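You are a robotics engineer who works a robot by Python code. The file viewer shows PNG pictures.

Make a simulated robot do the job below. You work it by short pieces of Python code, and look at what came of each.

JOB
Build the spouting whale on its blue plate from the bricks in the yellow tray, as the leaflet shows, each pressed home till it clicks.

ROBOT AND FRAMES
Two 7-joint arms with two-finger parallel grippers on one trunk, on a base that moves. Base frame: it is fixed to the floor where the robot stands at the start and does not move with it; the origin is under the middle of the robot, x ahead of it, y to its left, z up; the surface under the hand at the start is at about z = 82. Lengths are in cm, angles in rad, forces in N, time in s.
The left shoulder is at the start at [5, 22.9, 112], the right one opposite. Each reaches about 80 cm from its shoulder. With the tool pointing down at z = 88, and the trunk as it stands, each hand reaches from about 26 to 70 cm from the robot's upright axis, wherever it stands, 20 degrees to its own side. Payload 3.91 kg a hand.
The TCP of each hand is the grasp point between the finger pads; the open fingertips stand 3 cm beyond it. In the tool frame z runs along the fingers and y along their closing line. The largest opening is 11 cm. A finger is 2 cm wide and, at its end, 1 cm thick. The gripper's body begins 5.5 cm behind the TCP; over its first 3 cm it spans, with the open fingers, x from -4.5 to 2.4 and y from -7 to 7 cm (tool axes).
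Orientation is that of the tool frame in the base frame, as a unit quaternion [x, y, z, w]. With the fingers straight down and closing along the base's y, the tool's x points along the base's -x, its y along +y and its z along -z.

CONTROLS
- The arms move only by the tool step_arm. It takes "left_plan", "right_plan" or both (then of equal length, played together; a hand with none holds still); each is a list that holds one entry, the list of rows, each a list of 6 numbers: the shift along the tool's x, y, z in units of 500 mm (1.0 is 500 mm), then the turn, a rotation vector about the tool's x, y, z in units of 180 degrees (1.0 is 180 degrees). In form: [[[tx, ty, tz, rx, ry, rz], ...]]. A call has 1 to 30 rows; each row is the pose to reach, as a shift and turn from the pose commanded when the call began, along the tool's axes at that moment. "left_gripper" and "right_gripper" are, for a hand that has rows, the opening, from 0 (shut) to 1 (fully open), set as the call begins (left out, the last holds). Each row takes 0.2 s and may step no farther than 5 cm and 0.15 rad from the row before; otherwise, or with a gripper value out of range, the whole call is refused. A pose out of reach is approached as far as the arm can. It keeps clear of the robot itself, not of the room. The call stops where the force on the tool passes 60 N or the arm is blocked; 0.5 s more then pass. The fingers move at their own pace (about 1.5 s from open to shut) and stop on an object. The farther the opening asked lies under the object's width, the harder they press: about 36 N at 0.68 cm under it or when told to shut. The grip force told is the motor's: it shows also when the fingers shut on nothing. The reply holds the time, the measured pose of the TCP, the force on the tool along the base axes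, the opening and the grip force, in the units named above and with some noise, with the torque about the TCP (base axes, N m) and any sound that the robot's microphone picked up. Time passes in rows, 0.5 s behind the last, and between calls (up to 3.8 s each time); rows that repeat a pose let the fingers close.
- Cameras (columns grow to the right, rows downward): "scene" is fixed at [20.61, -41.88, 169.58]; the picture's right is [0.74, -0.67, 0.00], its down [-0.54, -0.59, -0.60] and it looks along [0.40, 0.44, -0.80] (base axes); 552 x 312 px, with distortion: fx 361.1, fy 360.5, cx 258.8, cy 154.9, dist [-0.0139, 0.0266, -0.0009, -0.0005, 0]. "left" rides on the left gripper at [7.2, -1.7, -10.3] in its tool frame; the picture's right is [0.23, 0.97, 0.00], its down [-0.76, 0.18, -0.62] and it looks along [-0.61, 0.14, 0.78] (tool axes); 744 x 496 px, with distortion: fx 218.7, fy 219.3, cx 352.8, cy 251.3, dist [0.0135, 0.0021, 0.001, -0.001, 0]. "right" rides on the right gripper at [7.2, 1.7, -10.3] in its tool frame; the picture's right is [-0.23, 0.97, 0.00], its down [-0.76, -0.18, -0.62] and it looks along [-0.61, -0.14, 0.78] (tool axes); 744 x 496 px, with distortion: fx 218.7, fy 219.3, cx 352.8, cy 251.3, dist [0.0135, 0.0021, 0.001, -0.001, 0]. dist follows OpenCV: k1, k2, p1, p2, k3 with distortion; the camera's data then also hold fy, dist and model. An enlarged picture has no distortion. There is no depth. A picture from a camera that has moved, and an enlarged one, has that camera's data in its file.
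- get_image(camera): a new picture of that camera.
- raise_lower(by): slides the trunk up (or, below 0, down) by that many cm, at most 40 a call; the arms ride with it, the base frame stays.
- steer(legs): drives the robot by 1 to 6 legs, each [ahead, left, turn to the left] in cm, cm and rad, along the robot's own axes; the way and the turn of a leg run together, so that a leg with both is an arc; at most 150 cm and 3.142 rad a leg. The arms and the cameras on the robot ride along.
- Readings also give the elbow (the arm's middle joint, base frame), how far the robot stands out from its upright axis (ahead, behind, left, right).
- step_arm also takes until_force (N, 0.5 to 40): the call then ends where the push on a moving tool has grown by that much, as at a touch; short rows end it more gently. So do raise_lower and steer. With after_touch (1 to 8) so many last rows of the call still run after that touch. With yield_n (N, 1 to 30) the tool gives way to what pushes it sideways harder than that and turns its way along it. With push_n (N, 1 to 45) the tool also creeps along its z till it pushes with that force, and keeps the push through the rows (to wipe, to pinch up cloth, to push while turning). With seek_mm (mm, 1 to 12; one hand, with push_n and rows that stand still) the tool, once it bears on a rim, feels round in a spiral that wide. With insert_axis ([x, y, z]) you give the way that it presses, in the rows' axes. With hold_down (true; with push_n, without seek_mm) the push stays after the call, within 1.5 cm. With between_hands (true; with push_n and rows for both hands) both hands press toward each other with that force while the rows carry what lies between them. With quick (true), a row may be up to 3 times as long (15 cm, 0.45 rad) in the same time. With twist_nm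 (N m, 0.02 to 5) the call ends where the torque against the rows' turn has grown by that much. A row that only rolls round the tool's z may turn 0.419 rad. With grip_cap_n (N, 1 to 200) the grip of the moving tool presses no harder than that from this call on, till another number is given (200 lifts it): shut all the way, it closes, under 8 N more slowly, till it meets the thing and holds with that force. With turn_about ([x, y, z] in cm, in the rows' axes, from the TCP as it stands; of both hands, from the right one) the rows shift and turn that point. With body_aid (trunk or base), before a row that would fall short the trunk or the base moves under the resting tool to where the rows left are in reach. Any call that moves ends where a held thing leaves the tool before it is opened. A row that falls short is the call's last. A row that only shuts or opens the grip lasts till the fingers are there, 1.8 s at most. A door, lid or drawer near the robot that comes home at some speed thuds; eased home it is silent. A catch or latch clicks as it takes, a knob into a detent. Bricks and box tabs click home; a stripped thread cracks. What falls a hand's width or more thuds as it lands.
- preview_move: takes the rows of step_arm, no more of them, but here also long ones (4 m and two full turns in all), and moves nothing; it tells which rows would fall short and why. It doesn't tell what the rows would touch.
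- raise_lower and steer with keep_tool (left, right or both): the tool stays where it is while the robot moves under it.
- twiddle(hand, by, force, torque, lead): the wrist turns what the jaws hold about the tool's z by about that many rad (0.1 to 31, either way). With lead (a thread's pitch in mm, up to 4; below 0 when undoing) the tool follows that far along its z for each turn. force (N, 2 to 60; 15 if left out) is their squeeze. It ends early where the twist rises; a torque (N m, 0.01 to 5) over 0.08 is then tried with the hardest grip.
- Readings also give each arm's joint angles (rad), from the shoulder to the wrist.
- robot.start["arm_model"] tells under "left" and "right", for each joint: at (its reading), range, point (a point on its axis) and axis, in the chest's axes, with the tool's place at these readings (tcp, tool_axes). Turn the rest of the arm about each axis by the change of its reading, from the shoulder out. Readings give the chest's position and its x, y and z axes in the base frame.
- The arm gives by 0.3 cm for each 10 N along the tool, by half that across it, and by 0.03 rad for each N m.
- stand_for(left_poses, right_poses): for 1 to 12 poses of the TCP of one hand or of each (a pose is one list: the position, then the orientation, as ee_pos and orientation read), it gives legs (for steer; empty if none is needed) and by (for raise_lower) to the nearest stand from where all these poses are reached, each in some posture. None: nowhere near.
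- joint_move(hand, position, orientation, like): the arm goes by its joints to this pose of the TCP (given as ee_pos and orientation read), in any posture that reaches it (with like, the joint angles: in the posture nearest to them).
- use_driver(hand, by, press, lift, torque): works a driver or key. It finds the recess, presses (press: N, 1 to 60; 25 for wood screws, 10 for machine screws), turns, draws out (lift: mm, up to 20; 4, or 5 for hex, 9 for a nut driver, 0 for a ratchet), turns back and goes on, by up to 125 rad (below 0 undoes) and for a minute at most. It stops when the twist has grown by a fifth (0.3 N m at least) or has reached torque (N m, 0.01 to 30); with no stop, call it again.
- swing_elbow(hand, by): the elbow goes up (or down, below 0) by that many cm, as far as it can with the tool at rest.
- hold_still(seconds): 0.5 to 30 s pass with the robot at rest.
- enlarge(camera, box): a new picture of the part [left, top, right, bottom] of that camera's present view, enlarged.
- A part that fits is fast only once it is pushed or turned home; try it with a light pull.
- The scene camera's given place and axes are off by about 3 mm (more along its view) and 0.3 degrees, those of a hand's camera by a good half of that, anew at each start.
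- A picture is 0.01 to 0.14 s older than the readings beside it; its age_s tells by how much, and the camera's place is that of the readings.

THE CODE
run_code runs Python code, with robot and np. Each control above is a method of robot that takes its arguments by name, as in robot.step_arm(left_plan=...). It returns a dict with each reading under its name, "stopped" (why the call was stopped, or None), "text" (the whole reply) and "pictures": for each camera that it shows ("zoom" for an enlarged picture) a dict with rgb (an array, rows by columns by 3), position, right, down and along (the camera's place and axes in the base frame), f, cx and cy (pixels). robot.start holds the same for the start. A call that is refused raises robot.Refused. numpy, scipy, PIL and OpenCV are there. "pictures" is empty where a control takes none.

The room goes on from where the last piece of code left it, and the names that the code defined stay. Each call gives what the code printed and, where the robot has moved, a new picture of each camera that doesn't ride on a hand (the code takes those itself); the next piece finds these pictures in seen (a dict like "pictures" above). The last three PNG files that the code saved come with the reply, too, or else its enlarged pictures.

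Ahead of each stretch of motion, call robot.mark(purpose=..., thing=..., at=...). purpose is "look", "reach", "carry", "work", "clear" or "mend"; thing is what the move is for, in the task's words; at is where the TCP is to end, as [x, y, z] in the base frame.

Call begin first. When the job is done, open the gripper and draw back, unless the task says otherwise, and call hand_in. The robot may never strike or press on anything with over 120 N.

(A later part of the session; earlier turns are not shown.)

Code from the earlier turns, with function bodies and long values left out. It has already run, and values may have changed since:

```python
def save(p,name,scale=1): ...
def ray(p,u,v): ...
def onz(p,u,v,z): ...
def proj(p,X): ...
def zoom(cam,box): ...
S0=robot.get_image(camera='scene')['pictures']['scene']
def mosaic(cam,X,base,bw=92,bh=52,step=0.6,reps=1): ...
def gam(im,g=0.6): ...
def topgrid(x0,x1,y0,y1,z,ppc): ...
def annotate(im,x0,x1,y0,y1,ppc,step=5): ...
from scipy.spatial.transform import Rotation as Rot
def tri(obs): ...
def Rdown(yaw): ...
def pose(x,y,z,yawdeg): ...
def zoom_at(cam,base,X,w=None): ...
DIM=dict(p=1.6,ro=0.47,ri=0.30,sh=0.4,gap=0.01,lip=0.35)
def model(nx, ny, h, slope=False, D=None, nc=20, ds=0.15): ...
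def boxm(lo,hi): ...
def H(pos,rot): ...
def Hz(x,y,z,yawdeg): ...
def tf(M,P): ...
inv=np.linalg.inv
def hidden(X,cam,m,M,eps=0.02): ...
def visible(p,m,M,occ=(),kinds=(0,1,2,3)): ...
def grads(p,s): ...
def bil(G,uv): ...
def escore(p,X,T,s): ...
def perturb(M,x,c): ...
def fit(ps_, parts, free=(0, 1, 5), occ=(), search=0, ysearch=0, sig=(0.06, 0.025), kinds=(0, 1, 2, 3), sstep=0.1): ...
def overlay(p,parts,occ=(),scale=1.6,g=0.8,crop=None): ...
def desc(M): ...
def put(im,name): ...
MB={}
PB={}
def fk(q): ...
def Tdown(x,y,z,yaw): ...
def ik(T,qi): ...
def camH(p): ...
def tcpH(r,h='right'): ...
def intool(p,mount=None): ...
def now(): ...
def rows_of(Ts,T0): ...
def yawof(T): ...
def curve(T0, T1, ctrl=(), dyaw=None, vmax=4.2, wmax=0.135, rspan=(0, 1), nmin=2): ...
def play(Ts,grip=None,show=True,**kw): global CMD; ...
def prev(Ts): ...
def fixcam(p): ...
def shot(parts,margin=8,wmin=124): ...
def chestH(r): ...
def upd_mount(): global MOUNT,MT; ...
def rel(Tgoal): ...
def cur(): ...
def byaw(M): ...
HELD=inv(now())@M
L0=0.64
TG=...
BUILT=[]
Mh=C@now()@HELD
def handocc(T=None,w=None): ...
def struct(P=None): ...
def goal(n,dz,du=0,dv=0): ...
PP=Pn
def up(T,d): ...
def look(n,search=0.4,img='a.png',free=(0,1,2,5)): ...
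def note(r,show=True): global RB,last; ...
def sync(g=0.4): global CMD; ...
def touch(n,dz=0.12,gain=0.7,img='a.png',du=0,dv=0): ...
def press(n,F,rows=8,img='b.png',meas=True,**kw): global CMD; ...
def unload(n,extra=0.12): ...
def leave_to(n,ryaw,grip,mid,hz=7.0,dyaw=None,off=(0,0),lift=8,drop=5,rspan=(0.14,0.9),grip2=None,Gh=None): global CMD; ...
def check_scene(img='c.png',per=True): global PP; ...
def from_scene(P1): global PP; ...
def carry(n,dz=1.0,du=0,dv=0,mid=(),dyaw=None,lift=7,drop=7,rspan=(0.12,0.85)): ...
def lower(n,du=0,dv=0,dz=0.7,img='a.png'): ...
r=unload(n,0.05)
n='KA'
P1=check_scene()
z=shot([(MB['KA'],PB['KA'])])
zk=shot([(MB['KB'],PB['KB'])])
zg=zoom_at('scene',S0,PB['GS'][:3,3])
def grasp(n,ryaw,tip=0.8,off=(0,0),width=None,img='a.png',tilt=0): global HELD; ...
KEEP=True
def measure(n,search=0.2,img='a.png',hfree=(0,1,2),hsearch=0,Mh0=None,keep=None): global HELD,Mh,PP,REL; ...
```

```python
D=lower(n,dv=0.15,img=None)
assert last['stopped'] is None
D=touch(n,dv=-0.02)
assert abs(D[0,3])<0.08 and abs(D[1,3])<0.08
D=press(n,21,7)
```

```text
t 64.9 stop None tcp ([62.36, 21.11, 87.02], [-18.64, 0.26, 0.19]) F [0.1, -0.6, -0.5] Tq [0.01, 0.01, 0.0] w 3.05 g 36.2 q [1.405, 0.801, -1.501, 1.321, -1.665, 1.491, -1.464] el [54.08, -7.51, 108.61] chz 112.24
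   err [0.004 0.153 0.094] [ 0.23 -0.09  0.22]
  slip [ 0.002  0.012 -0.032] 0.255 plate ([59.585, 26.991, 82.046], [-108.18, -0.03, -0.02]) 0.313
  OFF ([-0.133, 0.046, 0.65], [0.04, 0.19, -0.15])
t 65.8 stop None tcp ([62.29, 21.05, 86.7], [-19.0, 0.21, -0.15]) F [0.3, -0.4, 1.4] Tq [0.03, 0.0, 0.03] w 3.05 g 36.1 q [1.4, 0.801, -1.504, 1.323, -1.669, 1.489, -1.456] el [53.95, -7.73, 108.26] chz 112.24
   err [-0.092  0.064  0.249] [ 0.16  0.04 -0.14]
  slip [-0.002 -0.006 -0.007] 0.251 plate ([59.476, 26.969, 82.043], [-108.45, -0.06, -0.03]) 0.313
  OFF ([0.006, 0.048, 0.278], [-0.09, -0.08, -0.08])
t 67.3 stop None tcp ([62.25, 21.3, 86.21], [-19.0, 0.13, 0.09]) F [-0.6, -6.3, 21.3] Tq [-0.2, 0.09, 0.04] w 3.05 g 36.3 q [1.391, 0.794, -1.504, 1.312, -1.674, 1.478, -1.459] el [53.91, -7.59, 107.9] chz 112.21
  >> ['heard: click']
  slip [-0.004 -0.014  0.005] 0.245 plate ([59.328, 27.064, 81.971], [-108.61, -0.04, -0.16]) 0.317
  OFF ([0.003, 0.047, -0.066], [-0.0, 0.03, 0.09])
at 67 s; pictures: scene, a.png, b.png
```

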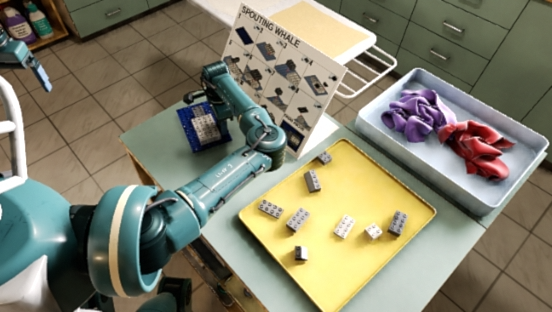

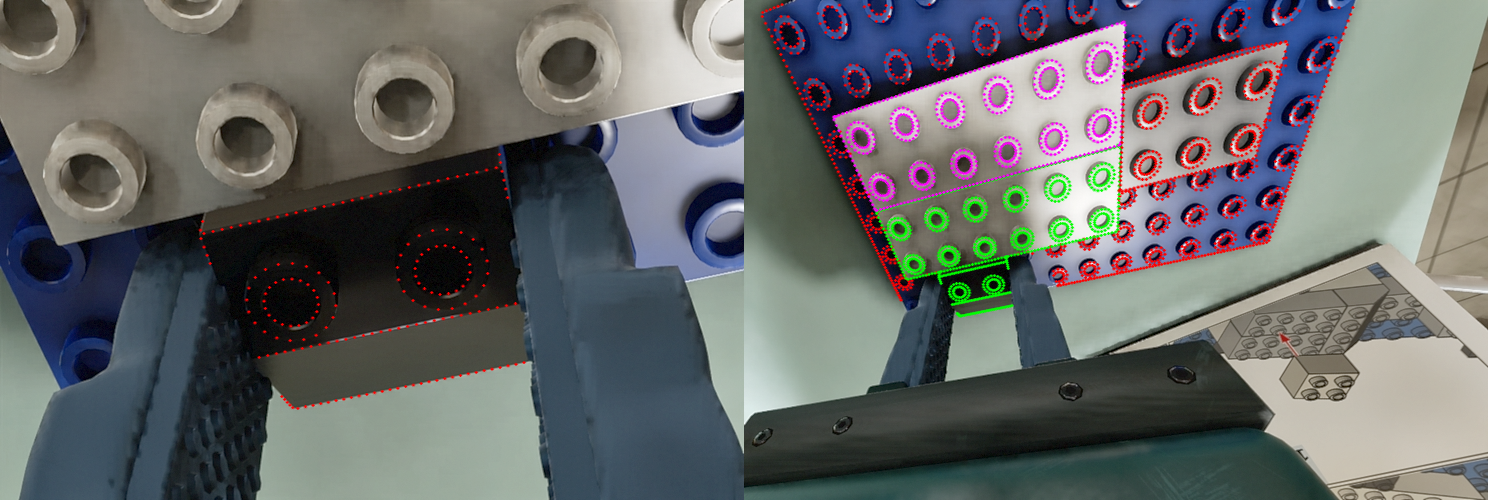

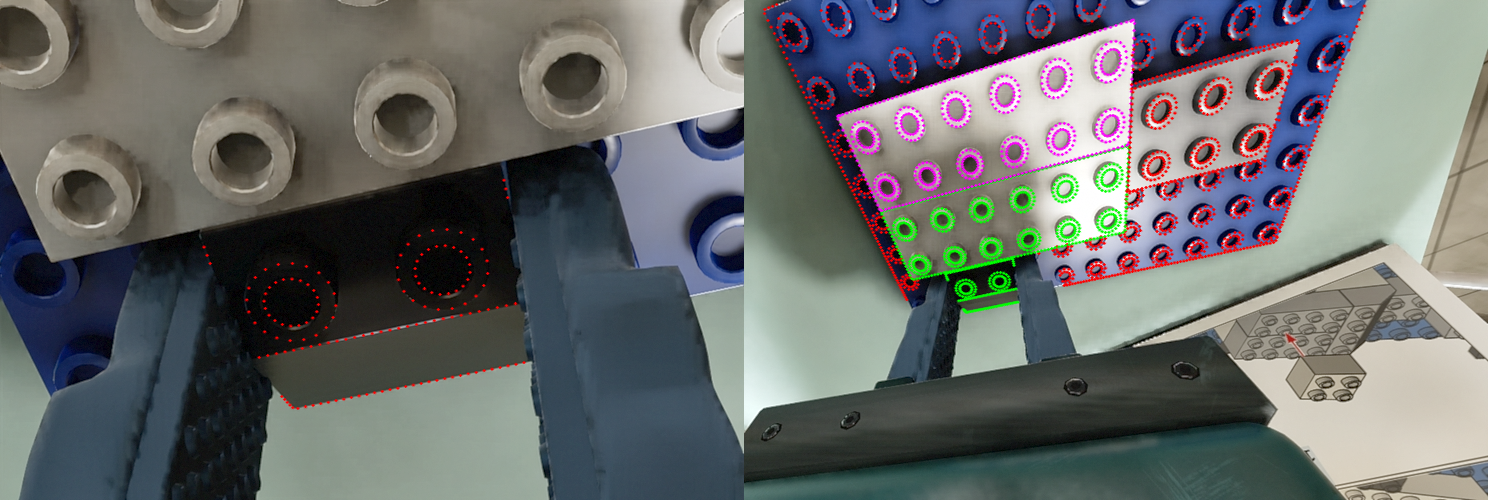

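```python
r=unload(n,0.05); assert r['right_contact_force'][2]<4
BUILT.append('KA')
n='KB'; PB[n][:2,3]+=[0.25,-0.25]
leave_to(n,-90,5.2,[[57,-3,94]],lift=7,drop=4)
look(n); P1=check_scene()
```

```text
t 68.2 stop None tcp ([62.17, 21.33, 86.28], [-19.0, 0.11, -0.02]) F [-0.5, 0.2, -0.2] Tq [0.07, -0.06, 0.02] w 3.05 g 36.1 q [1.393, 0.799, -1.504, 1.328, -1.674, 1.482, -1.449] el [53.89, -7.88, 107.99] chz 112.05
   err [-0.256  0.125  0.024] [ 0.13 -0.09 -0.09]
t 72.9 stop None tcp ([51.6, -23.83, 89.32], [-42.45, 0.12, 0.32]) F [0.3, -0.9, -0.3] Tq [0.0, 0.01, 0.02] w 5.23 g 0.1 q [1.477, 2.334, -1.688, 2.189, -1.621, 1.381, -1.714] el [27.77, -41.35, 114.08] chz 112.43
   err [ 0.12  -0.136  0.085] [ 0.26 -0.05 -0.11]
   KB ([51.527, -24.054, 82.319], [47.12, 0.0, 0.0]) 0.387 in tool ([-0.036, -0.008, -7.066], [89.56, 0.23, -0.15])
  scene plate ([59.066, 27.443, 81.98], [-108.91, 0.0, 0.0]) 0.328
at 73 s; pictures: scene, a.png, c.png
```

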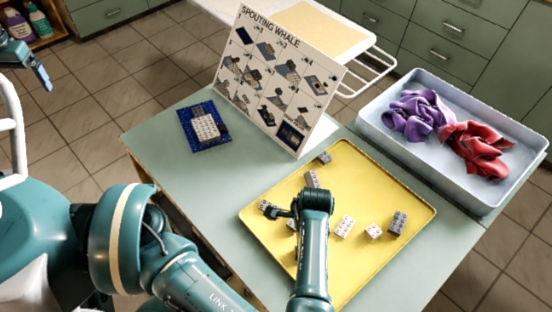

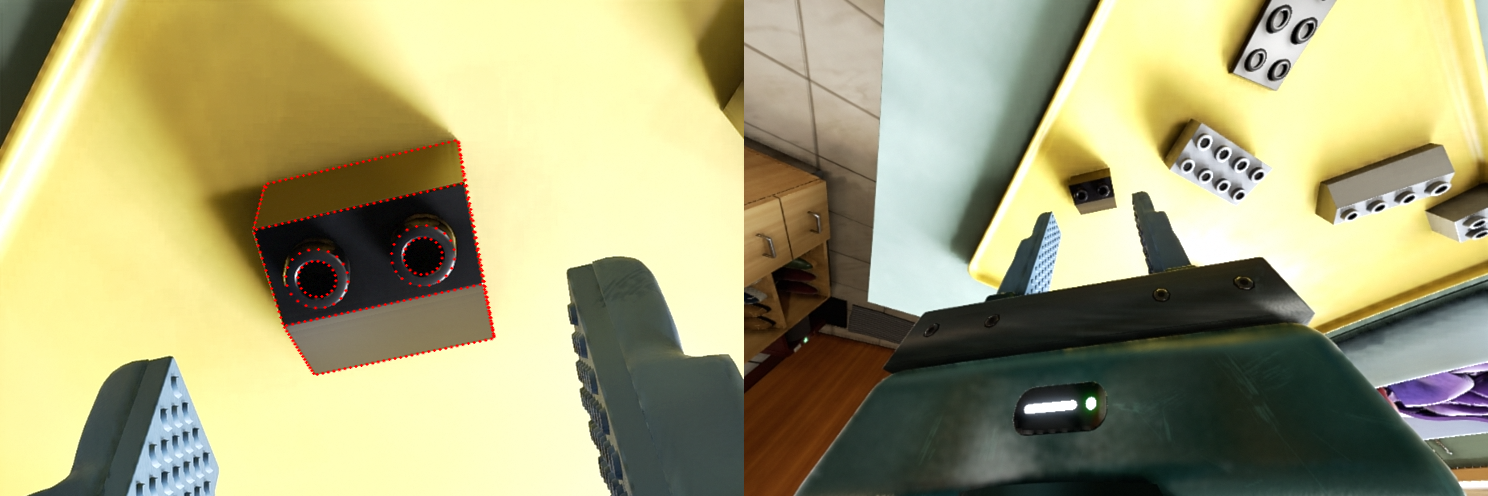

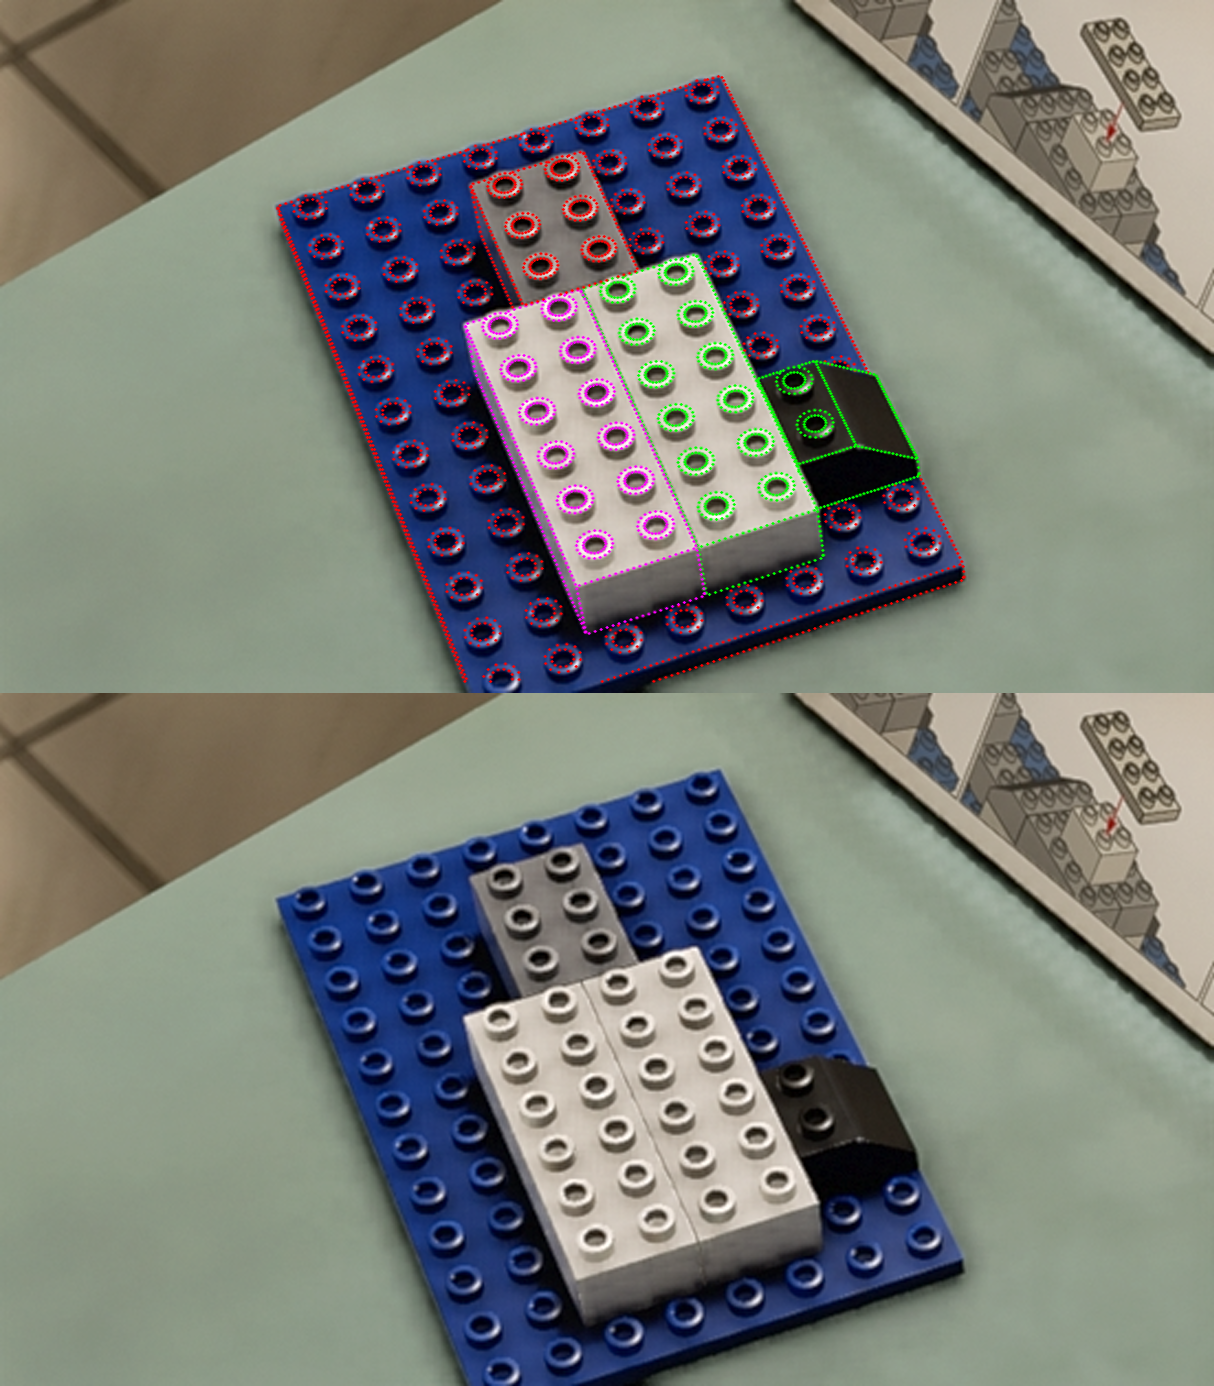

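```python
SOFF=np.array([-0.25,0.38]); from_scene(P1)
grasp(n,-90,tip=0.75,off=(0,0.12),width=3.2)
HELD[:3,3]+=[0.035,0,-0.06]
carry(n,dz=1.8,dv=-0.8,mid=[[53,0,94]],drop=6,dyaw=-156,rspan=(0.1,0.88))
D=measure(n,0.4,'b.png')
```

```text
down F [1.1, -0.9, 0.5] None [-0.01 -0.06 -0.15]
  grip 3.06 36.0 [0.2, 0.5, -0.2]
   KB ([51.574, -24.193, 82.281], [47.2, 0.0, 0.0]) 0.329 in tool ([0.222, 0.006, -3.647], [90.25, -0.42, -0.11])
  goal yaw 161.1 from -42.9
t 80.9 stop None tcp ([52.41, 24.56, 88.04], [161.24, 0.4, -0.41]) F [-0.1, 0.1, 0.6] Tq [0.03, 0.03, -0.03] w 3.06 g 36.6 q [1.393, 0.731, -1.475, 1.588, -1.712, 1.546, 2.012] el [53.84, -5.71, 107.78] chz 112.05
   err [-0.398  0.333  0.112] [-0.01 -0.16  0.1 ]
  slip [-0.021 -0.071 -0.115] 0.276 plate ([59.061, 27.204, 82.047], [-108.48, -0.04, 0.21]) 0.32
  OFF ([-0.154, -0.993, 1.863], [-0.08, 0.08, -0.06])
at 81 s; pictures: scene, a.png, b.png
```

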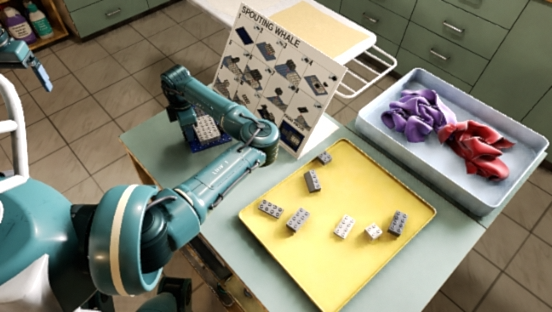

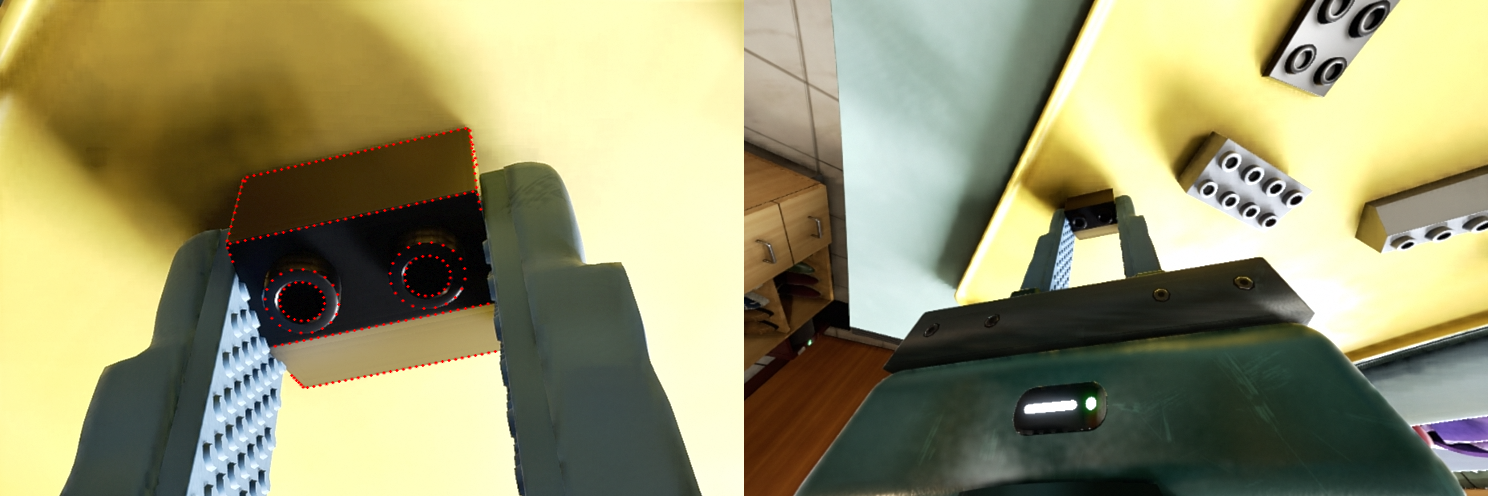

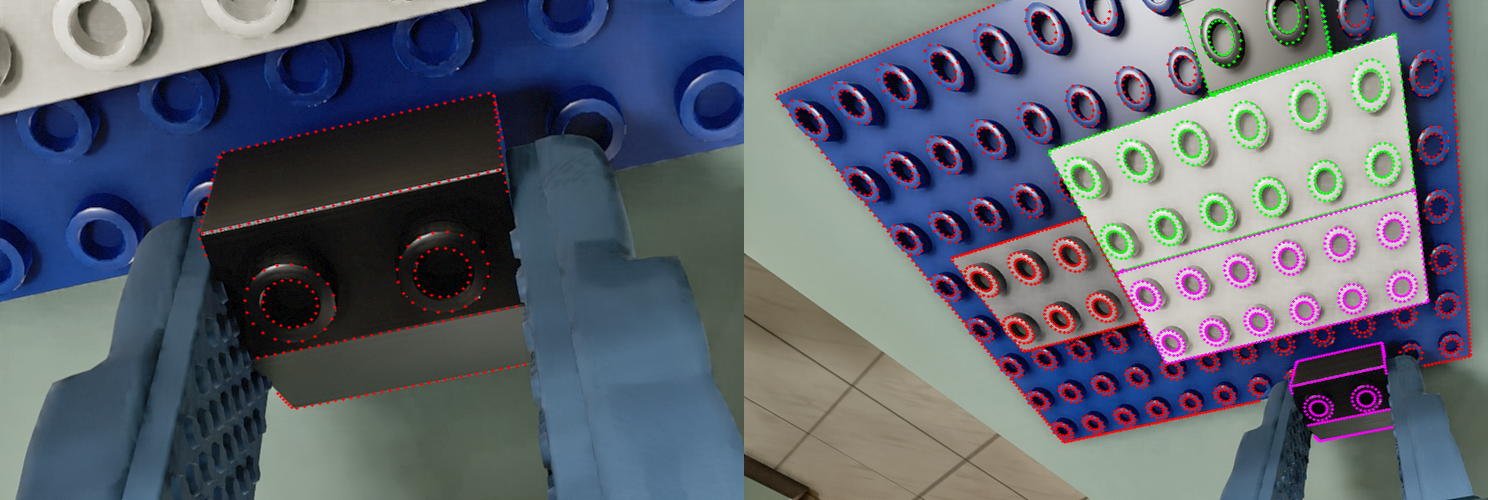

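```python
HELD[:3,3]-=[0.015,0,-0.025]
D=lower(n,dv=-0.15,img=None)
assert last['stopped'] is None
D=touch(n,dv=0.02)
assert abs(D[0,3])<0.08 and abs(D[1,3])<0.08
D=press(n,21,7)
```

```text
t 82.1 stop None tcp ([53.23, 24.08, 86.86], [161.24, 0.4, -0.41]) F [-0.5, -1.2, -0.4] Tq [-0.02, 0.04, 0.04] w 3.06 g 35.6 q [1.372, 0.745, -1.48, 1.573, -1.726, 1.524, 1.986] el [53.65, -5.93, 107.3] chz 112.05
   err [-0.035  0.031 -0.089] [ 0.03 -0.06 -0.05]
  slip [-0.03  -0.086 -0.137] 0.268 plate ([59.07, 27.271, 82.008], [-108.46, -0.14, 0.2]) 0.327
  OFF ([0.047, -0.081, 0.641], [-0.13, 0.13, -0.03])
t 83.0 stop None tcp ([53.36, 24.18, 86.49], [161.24, 0.38, -0.53]) F [-0.4, -1.5, 3.7] Tq [-0.04, -0.03, 0.0] w 3.06 g 36.3 q [1.367, 0.742, -1.482, 1.566, -1.73, 1.515, 1.983] el [53.9, -5.91, 107.41] chz 112.06
   err [-0.152  0.103  0.153] [ 0.26 -0.13 -0.08]
  slip [-0.03  -0.085 -0.135] 0.271 plate ([58.997, 27.32, 82.095], [-108.48, -0.09, 0.22]) 0.321
  OFF ([-0.009, -0.057, 0.281], [-0.02, 0.19, -0.03])
t 84.7 stop None tcp ([53.23, 24.07, 86.12], [161.24, 0.38, -0.53]) F [0.2, -6.3, 19.8] Tq [-0.22, 0.16, 0.0] w 3.06 g 35.8 q [1.358, 0.738, -1.484, 1.557, -1.735, 1.508, 1.977] el [53.74, -5.98, 107.02] chz 112.07
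  >> ['heard: click']
  slip [0.009 0.027 0.036] 0.23 plate ([59.068, 27.192, 82.029], [-108.6, -0.06, 0.27]) 0.322
  OFF ([-0.012, -0.055, -0.051], [-0.02, 0.23, -0.02])
at 85 s; pictures: scene, a.png, b.png
```

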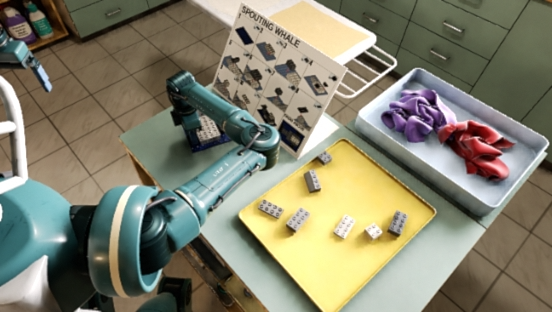

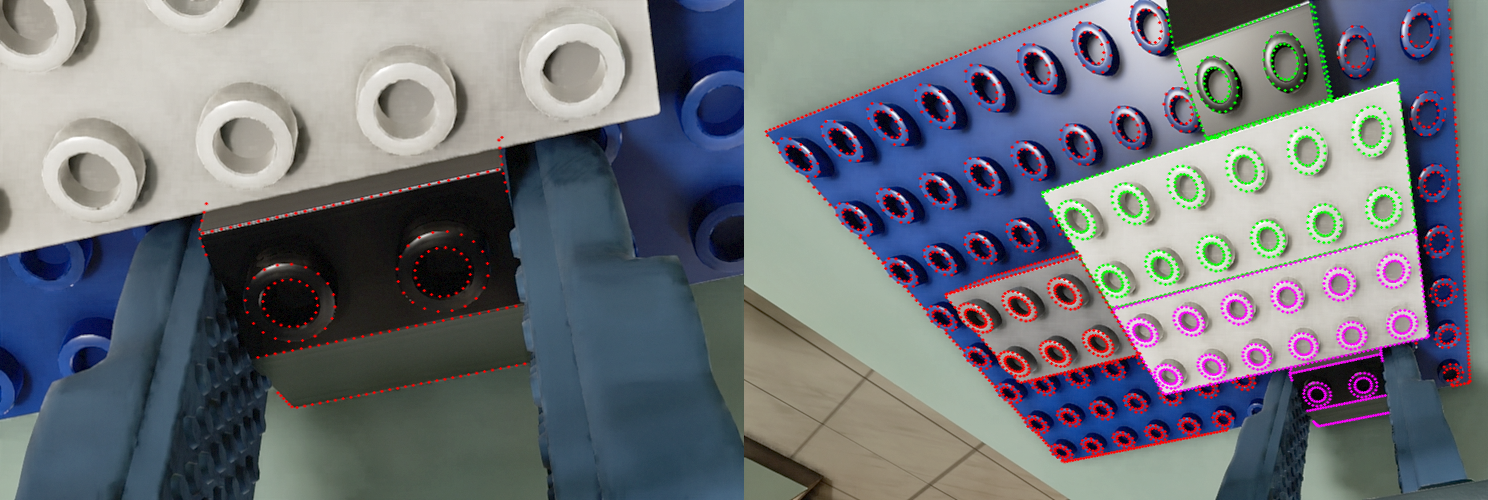

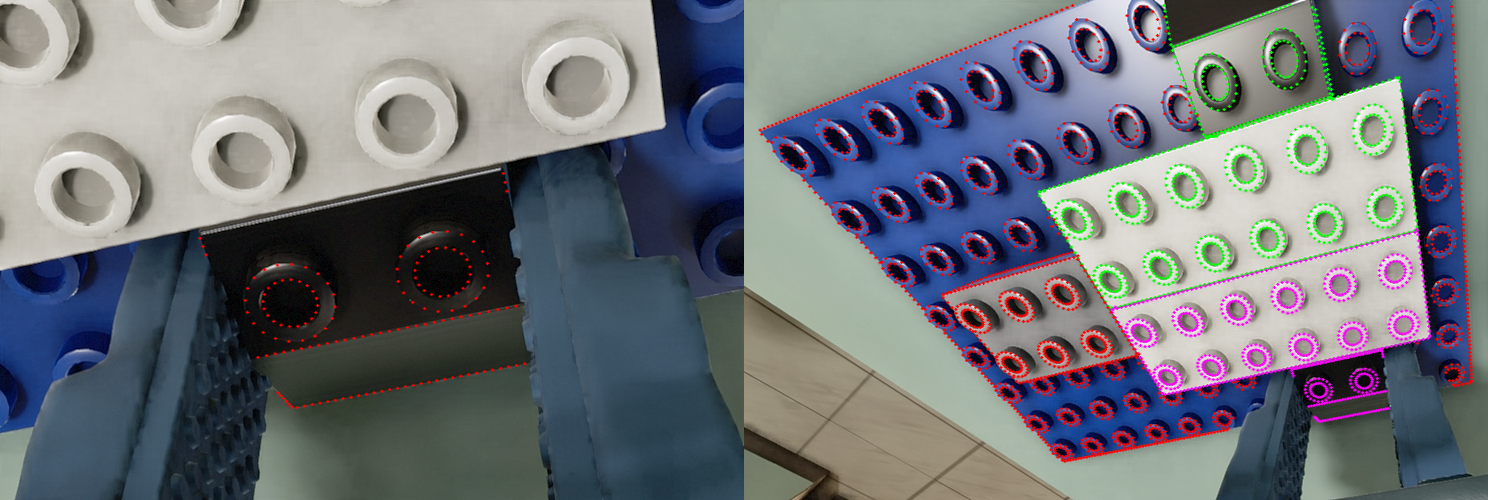

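```python
r=unload(n,0.05); assert r['right_contact_force'][2]<4
BUILT.append('KB')
TG['G4A']=Hz(4.8,1.6,L0+1.92,180); TG['G4B']=Hz(4.8,-1.6,L0+1.92,180)
n='GS'; PB[n][:2,3]+=[0.25,-0.3]
leave_to(n,90,4.6,[[58,0,95]],lift=7,drop=4,dyaw=168,grip2=7.8)
look(n); P1=check_scene()
```

```text
t 85.5 stop None tcp ([53.44, 24.17, 86.25], [161.36, 0.38, -0.53]) F [0.4, 0.2, -0.3] Tq [0.11, 0.02, 0.03] w 3.06 g 35.7 q [1.36, 0.744, -1.482, 1.566, -1.735, 1.51, 1.979] el [53.89, -6.25, 106.99] chz 112.05
   err [-0.107 -0.098 -0.088] [ 0.3  -0.09 -0.09]
t 93.5 stop None tcp ([69.19, -11.23, 89.27], [-30.49, 0.19, -0.17]) F [0.3, -0.5, 0.5] Tq [-0.04, -0.01, 0.01] w 7.84 g 0.0 q [1.258, 1.611, -1.389, 1.562, -1.555, 1.445, -1.827] el [46.49, -30.91, 112.37] chz 112.08
   err [ 0.215 -0.008  0.048] [-0.2   0.21  0.08]
   GS ([68.959, -11.372, 82.395], [-120.13, 0.0, 0.0]) 0.332 in tool ([-0.234, -0.065, -6.954], [-89.62, 0.27, 0.08])
  scene plate ([59.189, 27.399, 81.98], [-108.91, 0.0, 0.0]) 0.327
at 94 s; pictures: scene, a.png, c.png
```

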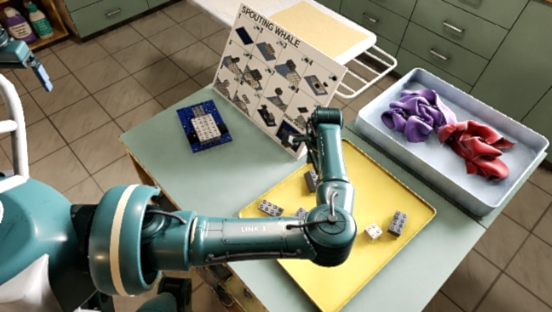

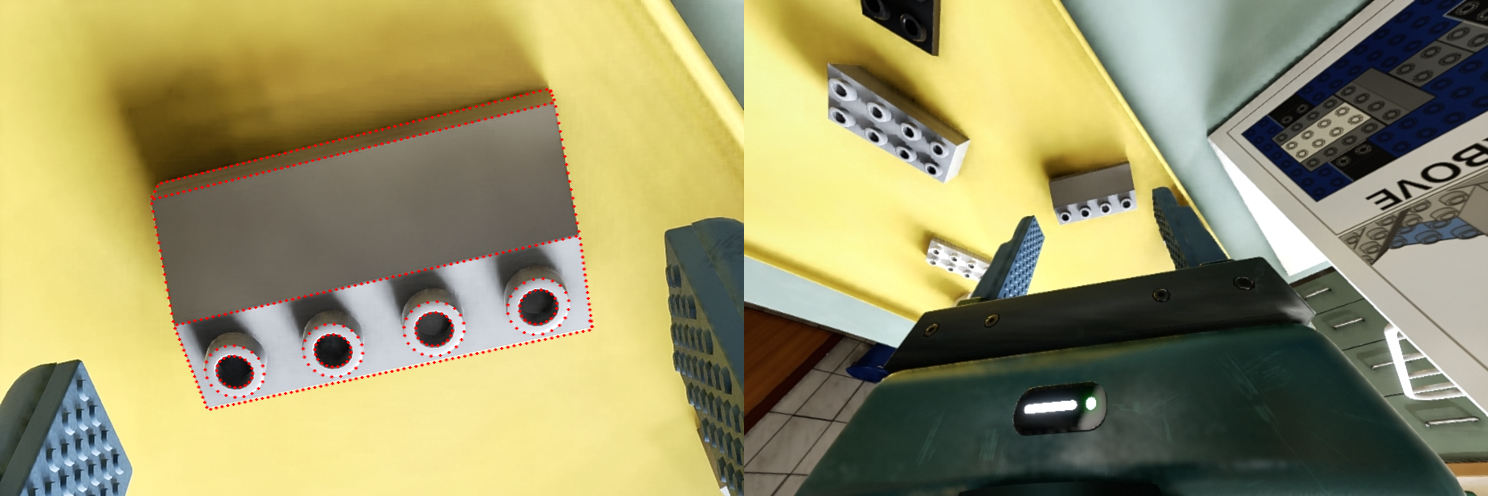

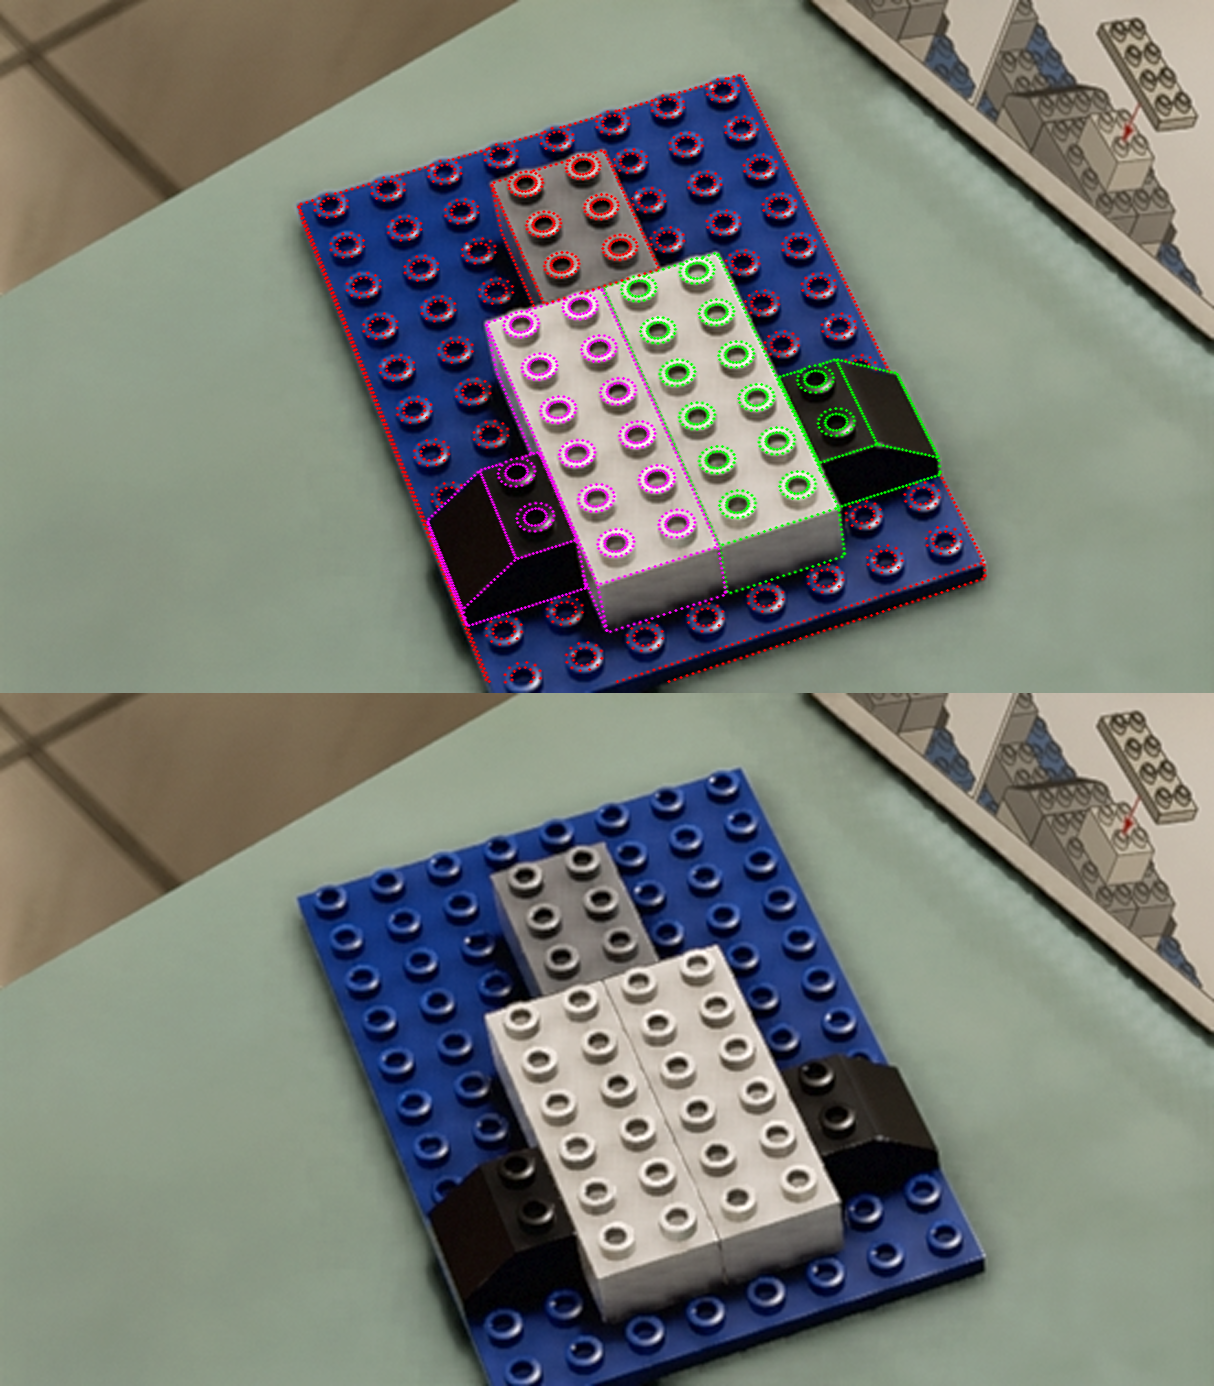

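```python
SOFF=np.array([-0.1,0.38]); from_scene(P1)
grasp(n,90,tip=0.6,off=(0.2,0.1),width=6.4)
carry(n,dz=1.2,mid=[[61,3,94]],drop=4.5,lift=7)
D=measure(n,0.4,'b.png')
```

```text
down F [0.1, 1.7, 0.3] None [ 0.21  0.07 -0.04]
  grip 6.24 36.3 [-0.4, -0.1, -0.3]
   GS ([68.926, -11.536, 82.509], [-119.88, 0.0, 0.0]) 0.338 in tool ([-0.061, 0.008, -3.649], [-89.85, -0.08, -0.08])
  goal yaw -108.8 from -30.2
t 99.2 stop None tcp ([59.35, 26.96, 89.21], [-108.39, 0.09, 0.07]) F [0.9, -0.3, -0.4] Tq [-0.02, 0.01, 0.01] w 6.24 g 35.9 q [1.365, 0.621, -1.337, 1.234, -1.766, 1.62, 0.173] el [52.98, -2.58, 107.11] chz 112.03
   err [-0.233 -0.224 -0.162] [0.03 0.03 0.28]
  slip [-0.005 -0.009 -0.004] 0.297 plate ([59.038, 26.892, 81.998], [-108.5, 0.1, -0.03]) 0.307
  OFF ([0.08, 0.043, 1.02], [0.12, -0.08, -0.01])
at 99 s; pictures: scene, a.png, b.png
```

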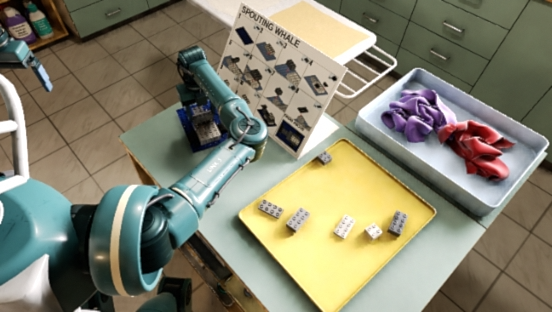

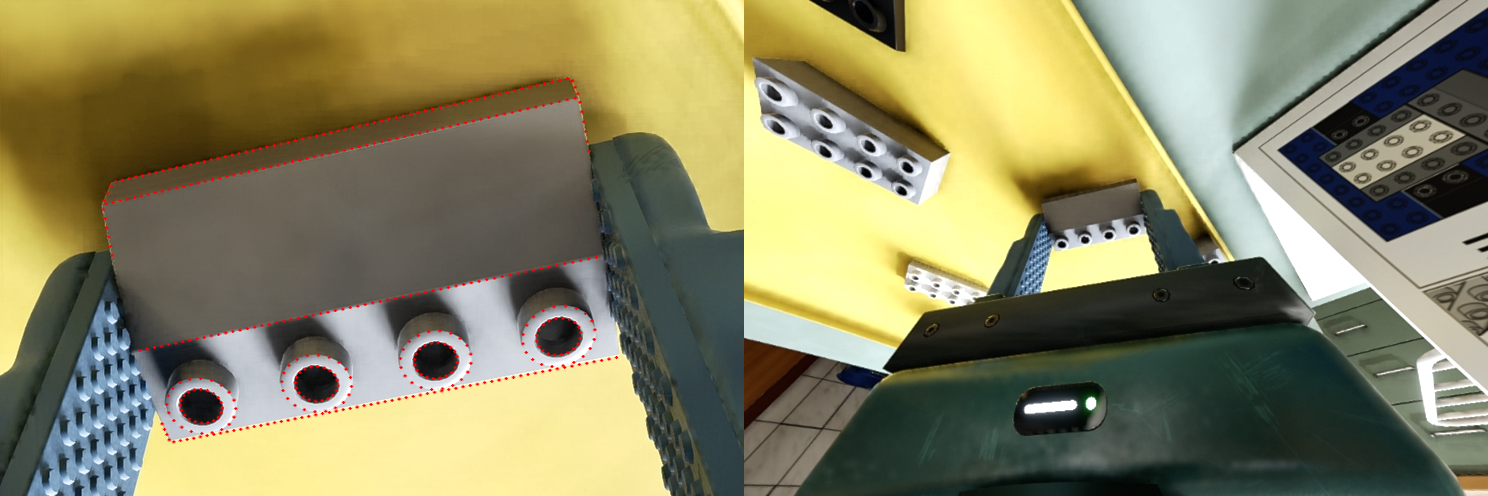

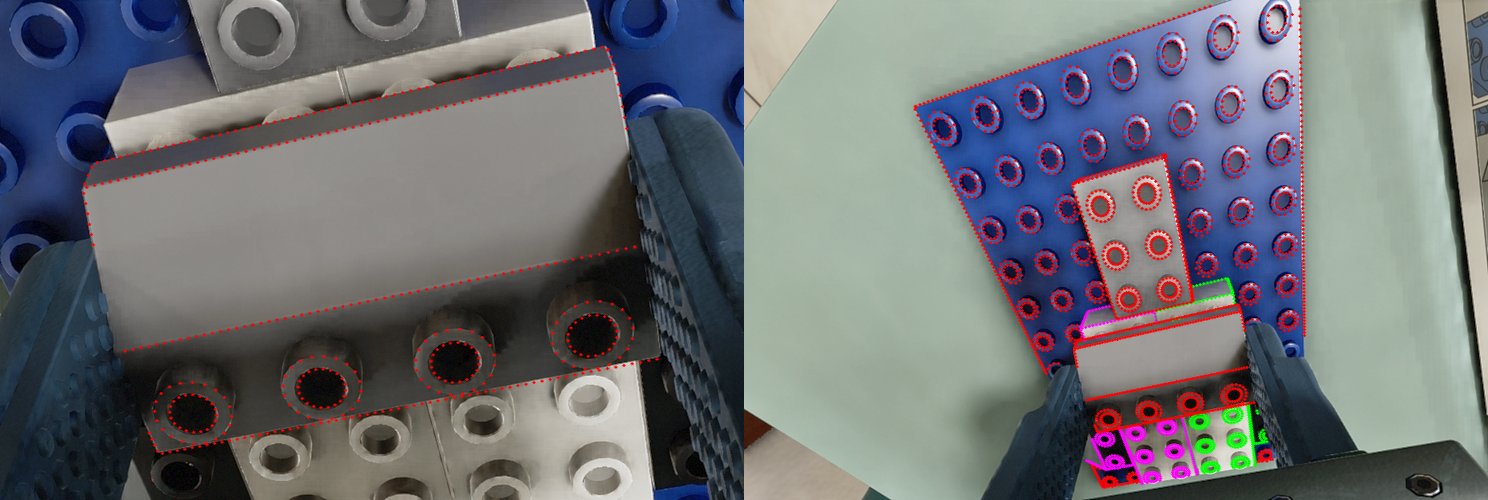

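```python
sync()
D=touch(n)
assert abs(D[0,3])<0.08 and abs(D[1,3])<0.08
D=press(n,33,8)
```

```text
t 100.1 stop None tcp ([59.33, 27.19, 88.67], [-108.96, 0.09, 0.07]) F [0.8, -1.0, 3.9] Tq [-0.09, 0.02, 0.03] w 6.24 g 36.0 q [1.356, 0.614, -1.34, 1.223, -1.773, 1.609, 0.18] el [53.01, -2.17, 106.84] chz 112.04
   err [0.231 0.177 0.368] [-0.01 -0.06 -0.27]
  slip [-0.013 -0.008  0.   ] 0.306 plate ([59.287, 26.995, 82.083], [-108.53, 0.15, 0.06]) 0.308
  OFF ([-0.043, -0.018, 0.402], [-0.4, -0.05, -0.01])
t 101.9 stop None tcp ([59.3, 27.22, 88.12], [-108.96, 0.51, 0.08]) F [0.1, -6.9, 31.1] Tq [-0.3, 0.12, 0.02] w 6.24 g 36.0 q [1.344, 0.611, -1.34, 1.211, -1.78, 1.592, 0.171] el [52.82, -2.17, 106.74] chz 112.0
  >> ['heard: click']
  slip [ 0.017 -0.008  0.072] 0.314 plate ([59.284, 27.135, 82.019], [-108.89, 0.05, 0.01]) 0.309
  OFF ([0.008, 0.0, -0.104], [0.0, 0.36, 0.04])
at 102 s; pictures: scene, a.png, b.png
```

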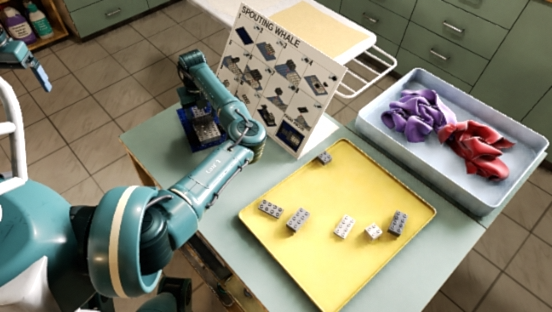

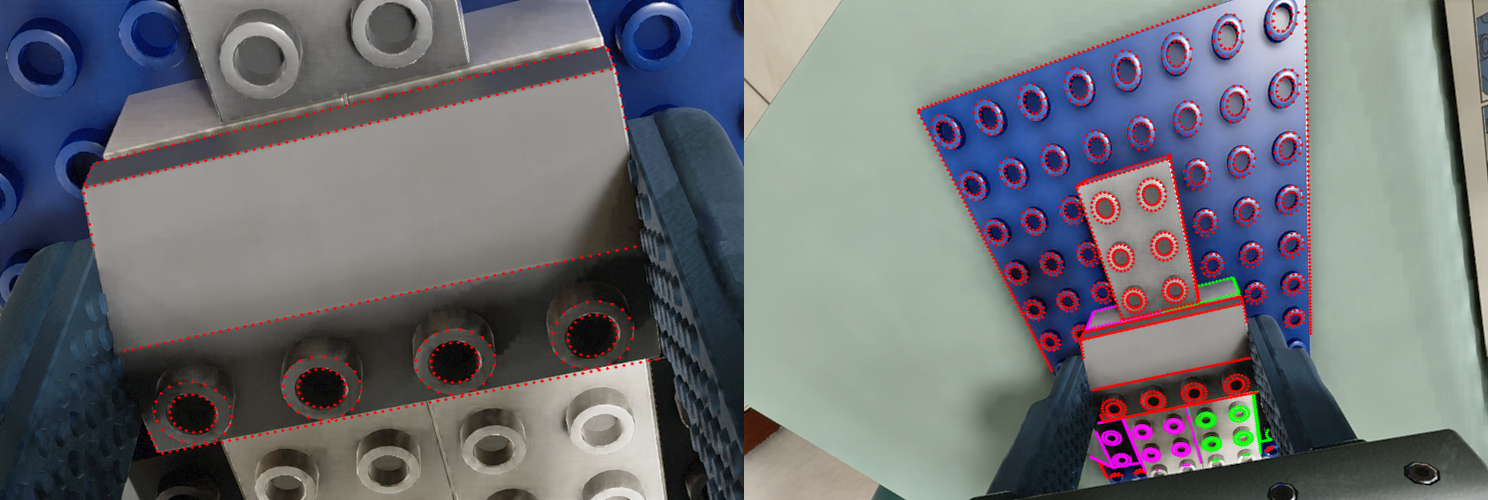

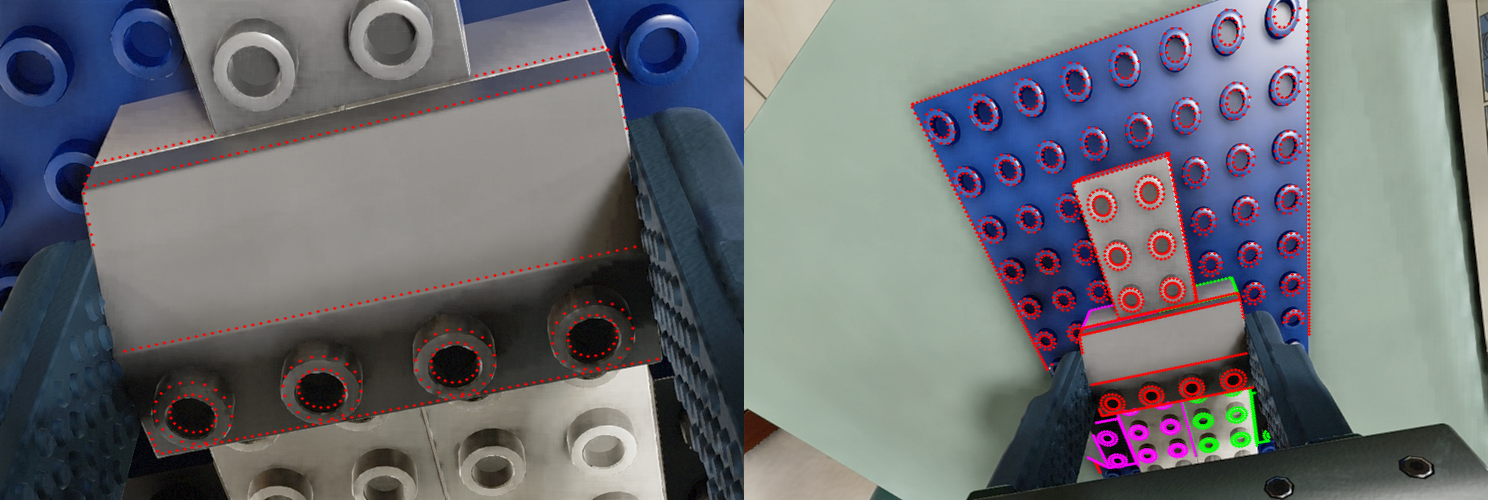

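```python
r=unload(n,0.05); assert r['right_contact_force'][2]<4
BUILT.append('GS')
n='G4A'; PB[n][:2,3]+=[0.1,-0.3]
leave_to(n,-180,7.8,[[58,3,95]],lift=6,drop=4,grip2=4.7)
look(n); P1=check_scene()
```

```text
t 102.7 stop None tcp ([59.3, 27.21, 88.12], [-108.96, 0.51, 0.08]) F [-0.8, 0.1, 1.5] Tq [0.15, -0.07, -0.01] w 6.24 g 36.1 q [1.346, 0.62, -1.34, 1.23, -1.778, 1.593, 0.182] el [53.02, -2.33, 106.58] chz 111.97
   err [ 0.225  0.238 -0.04 ] [ 0.3  -0.15 -0.21]
t 107.5 stop None tcp ([57.46, -17.1, 89.31], [-171.62, -0.11, -0.01]) F [1.1, 0.4, -0.4] Tq [0.0, 0.0, 0.02] w 4.74 g 0.1 q [1.21, 2.021, -1.473, 2.056, -1.539, 1.295, 0.726] el [37.32, -37.77, 116.19] chz 112.09
   err [0.016 0.1   0.056] [0.1  0.04 0.13]
   G4A ([57.23, -16.984, 82.366], [8.76, 0.0, 0.0]) 0.324 in tool ([0.019, -0.062, -6.99], [-179.57, -0.02, -0.1])
  scene plate ([58.597, 27.572, 81.98], [-109.33, 0.0, 0.0]) 0.325
at 107 s; pictures: scene, a.png, c.png
```

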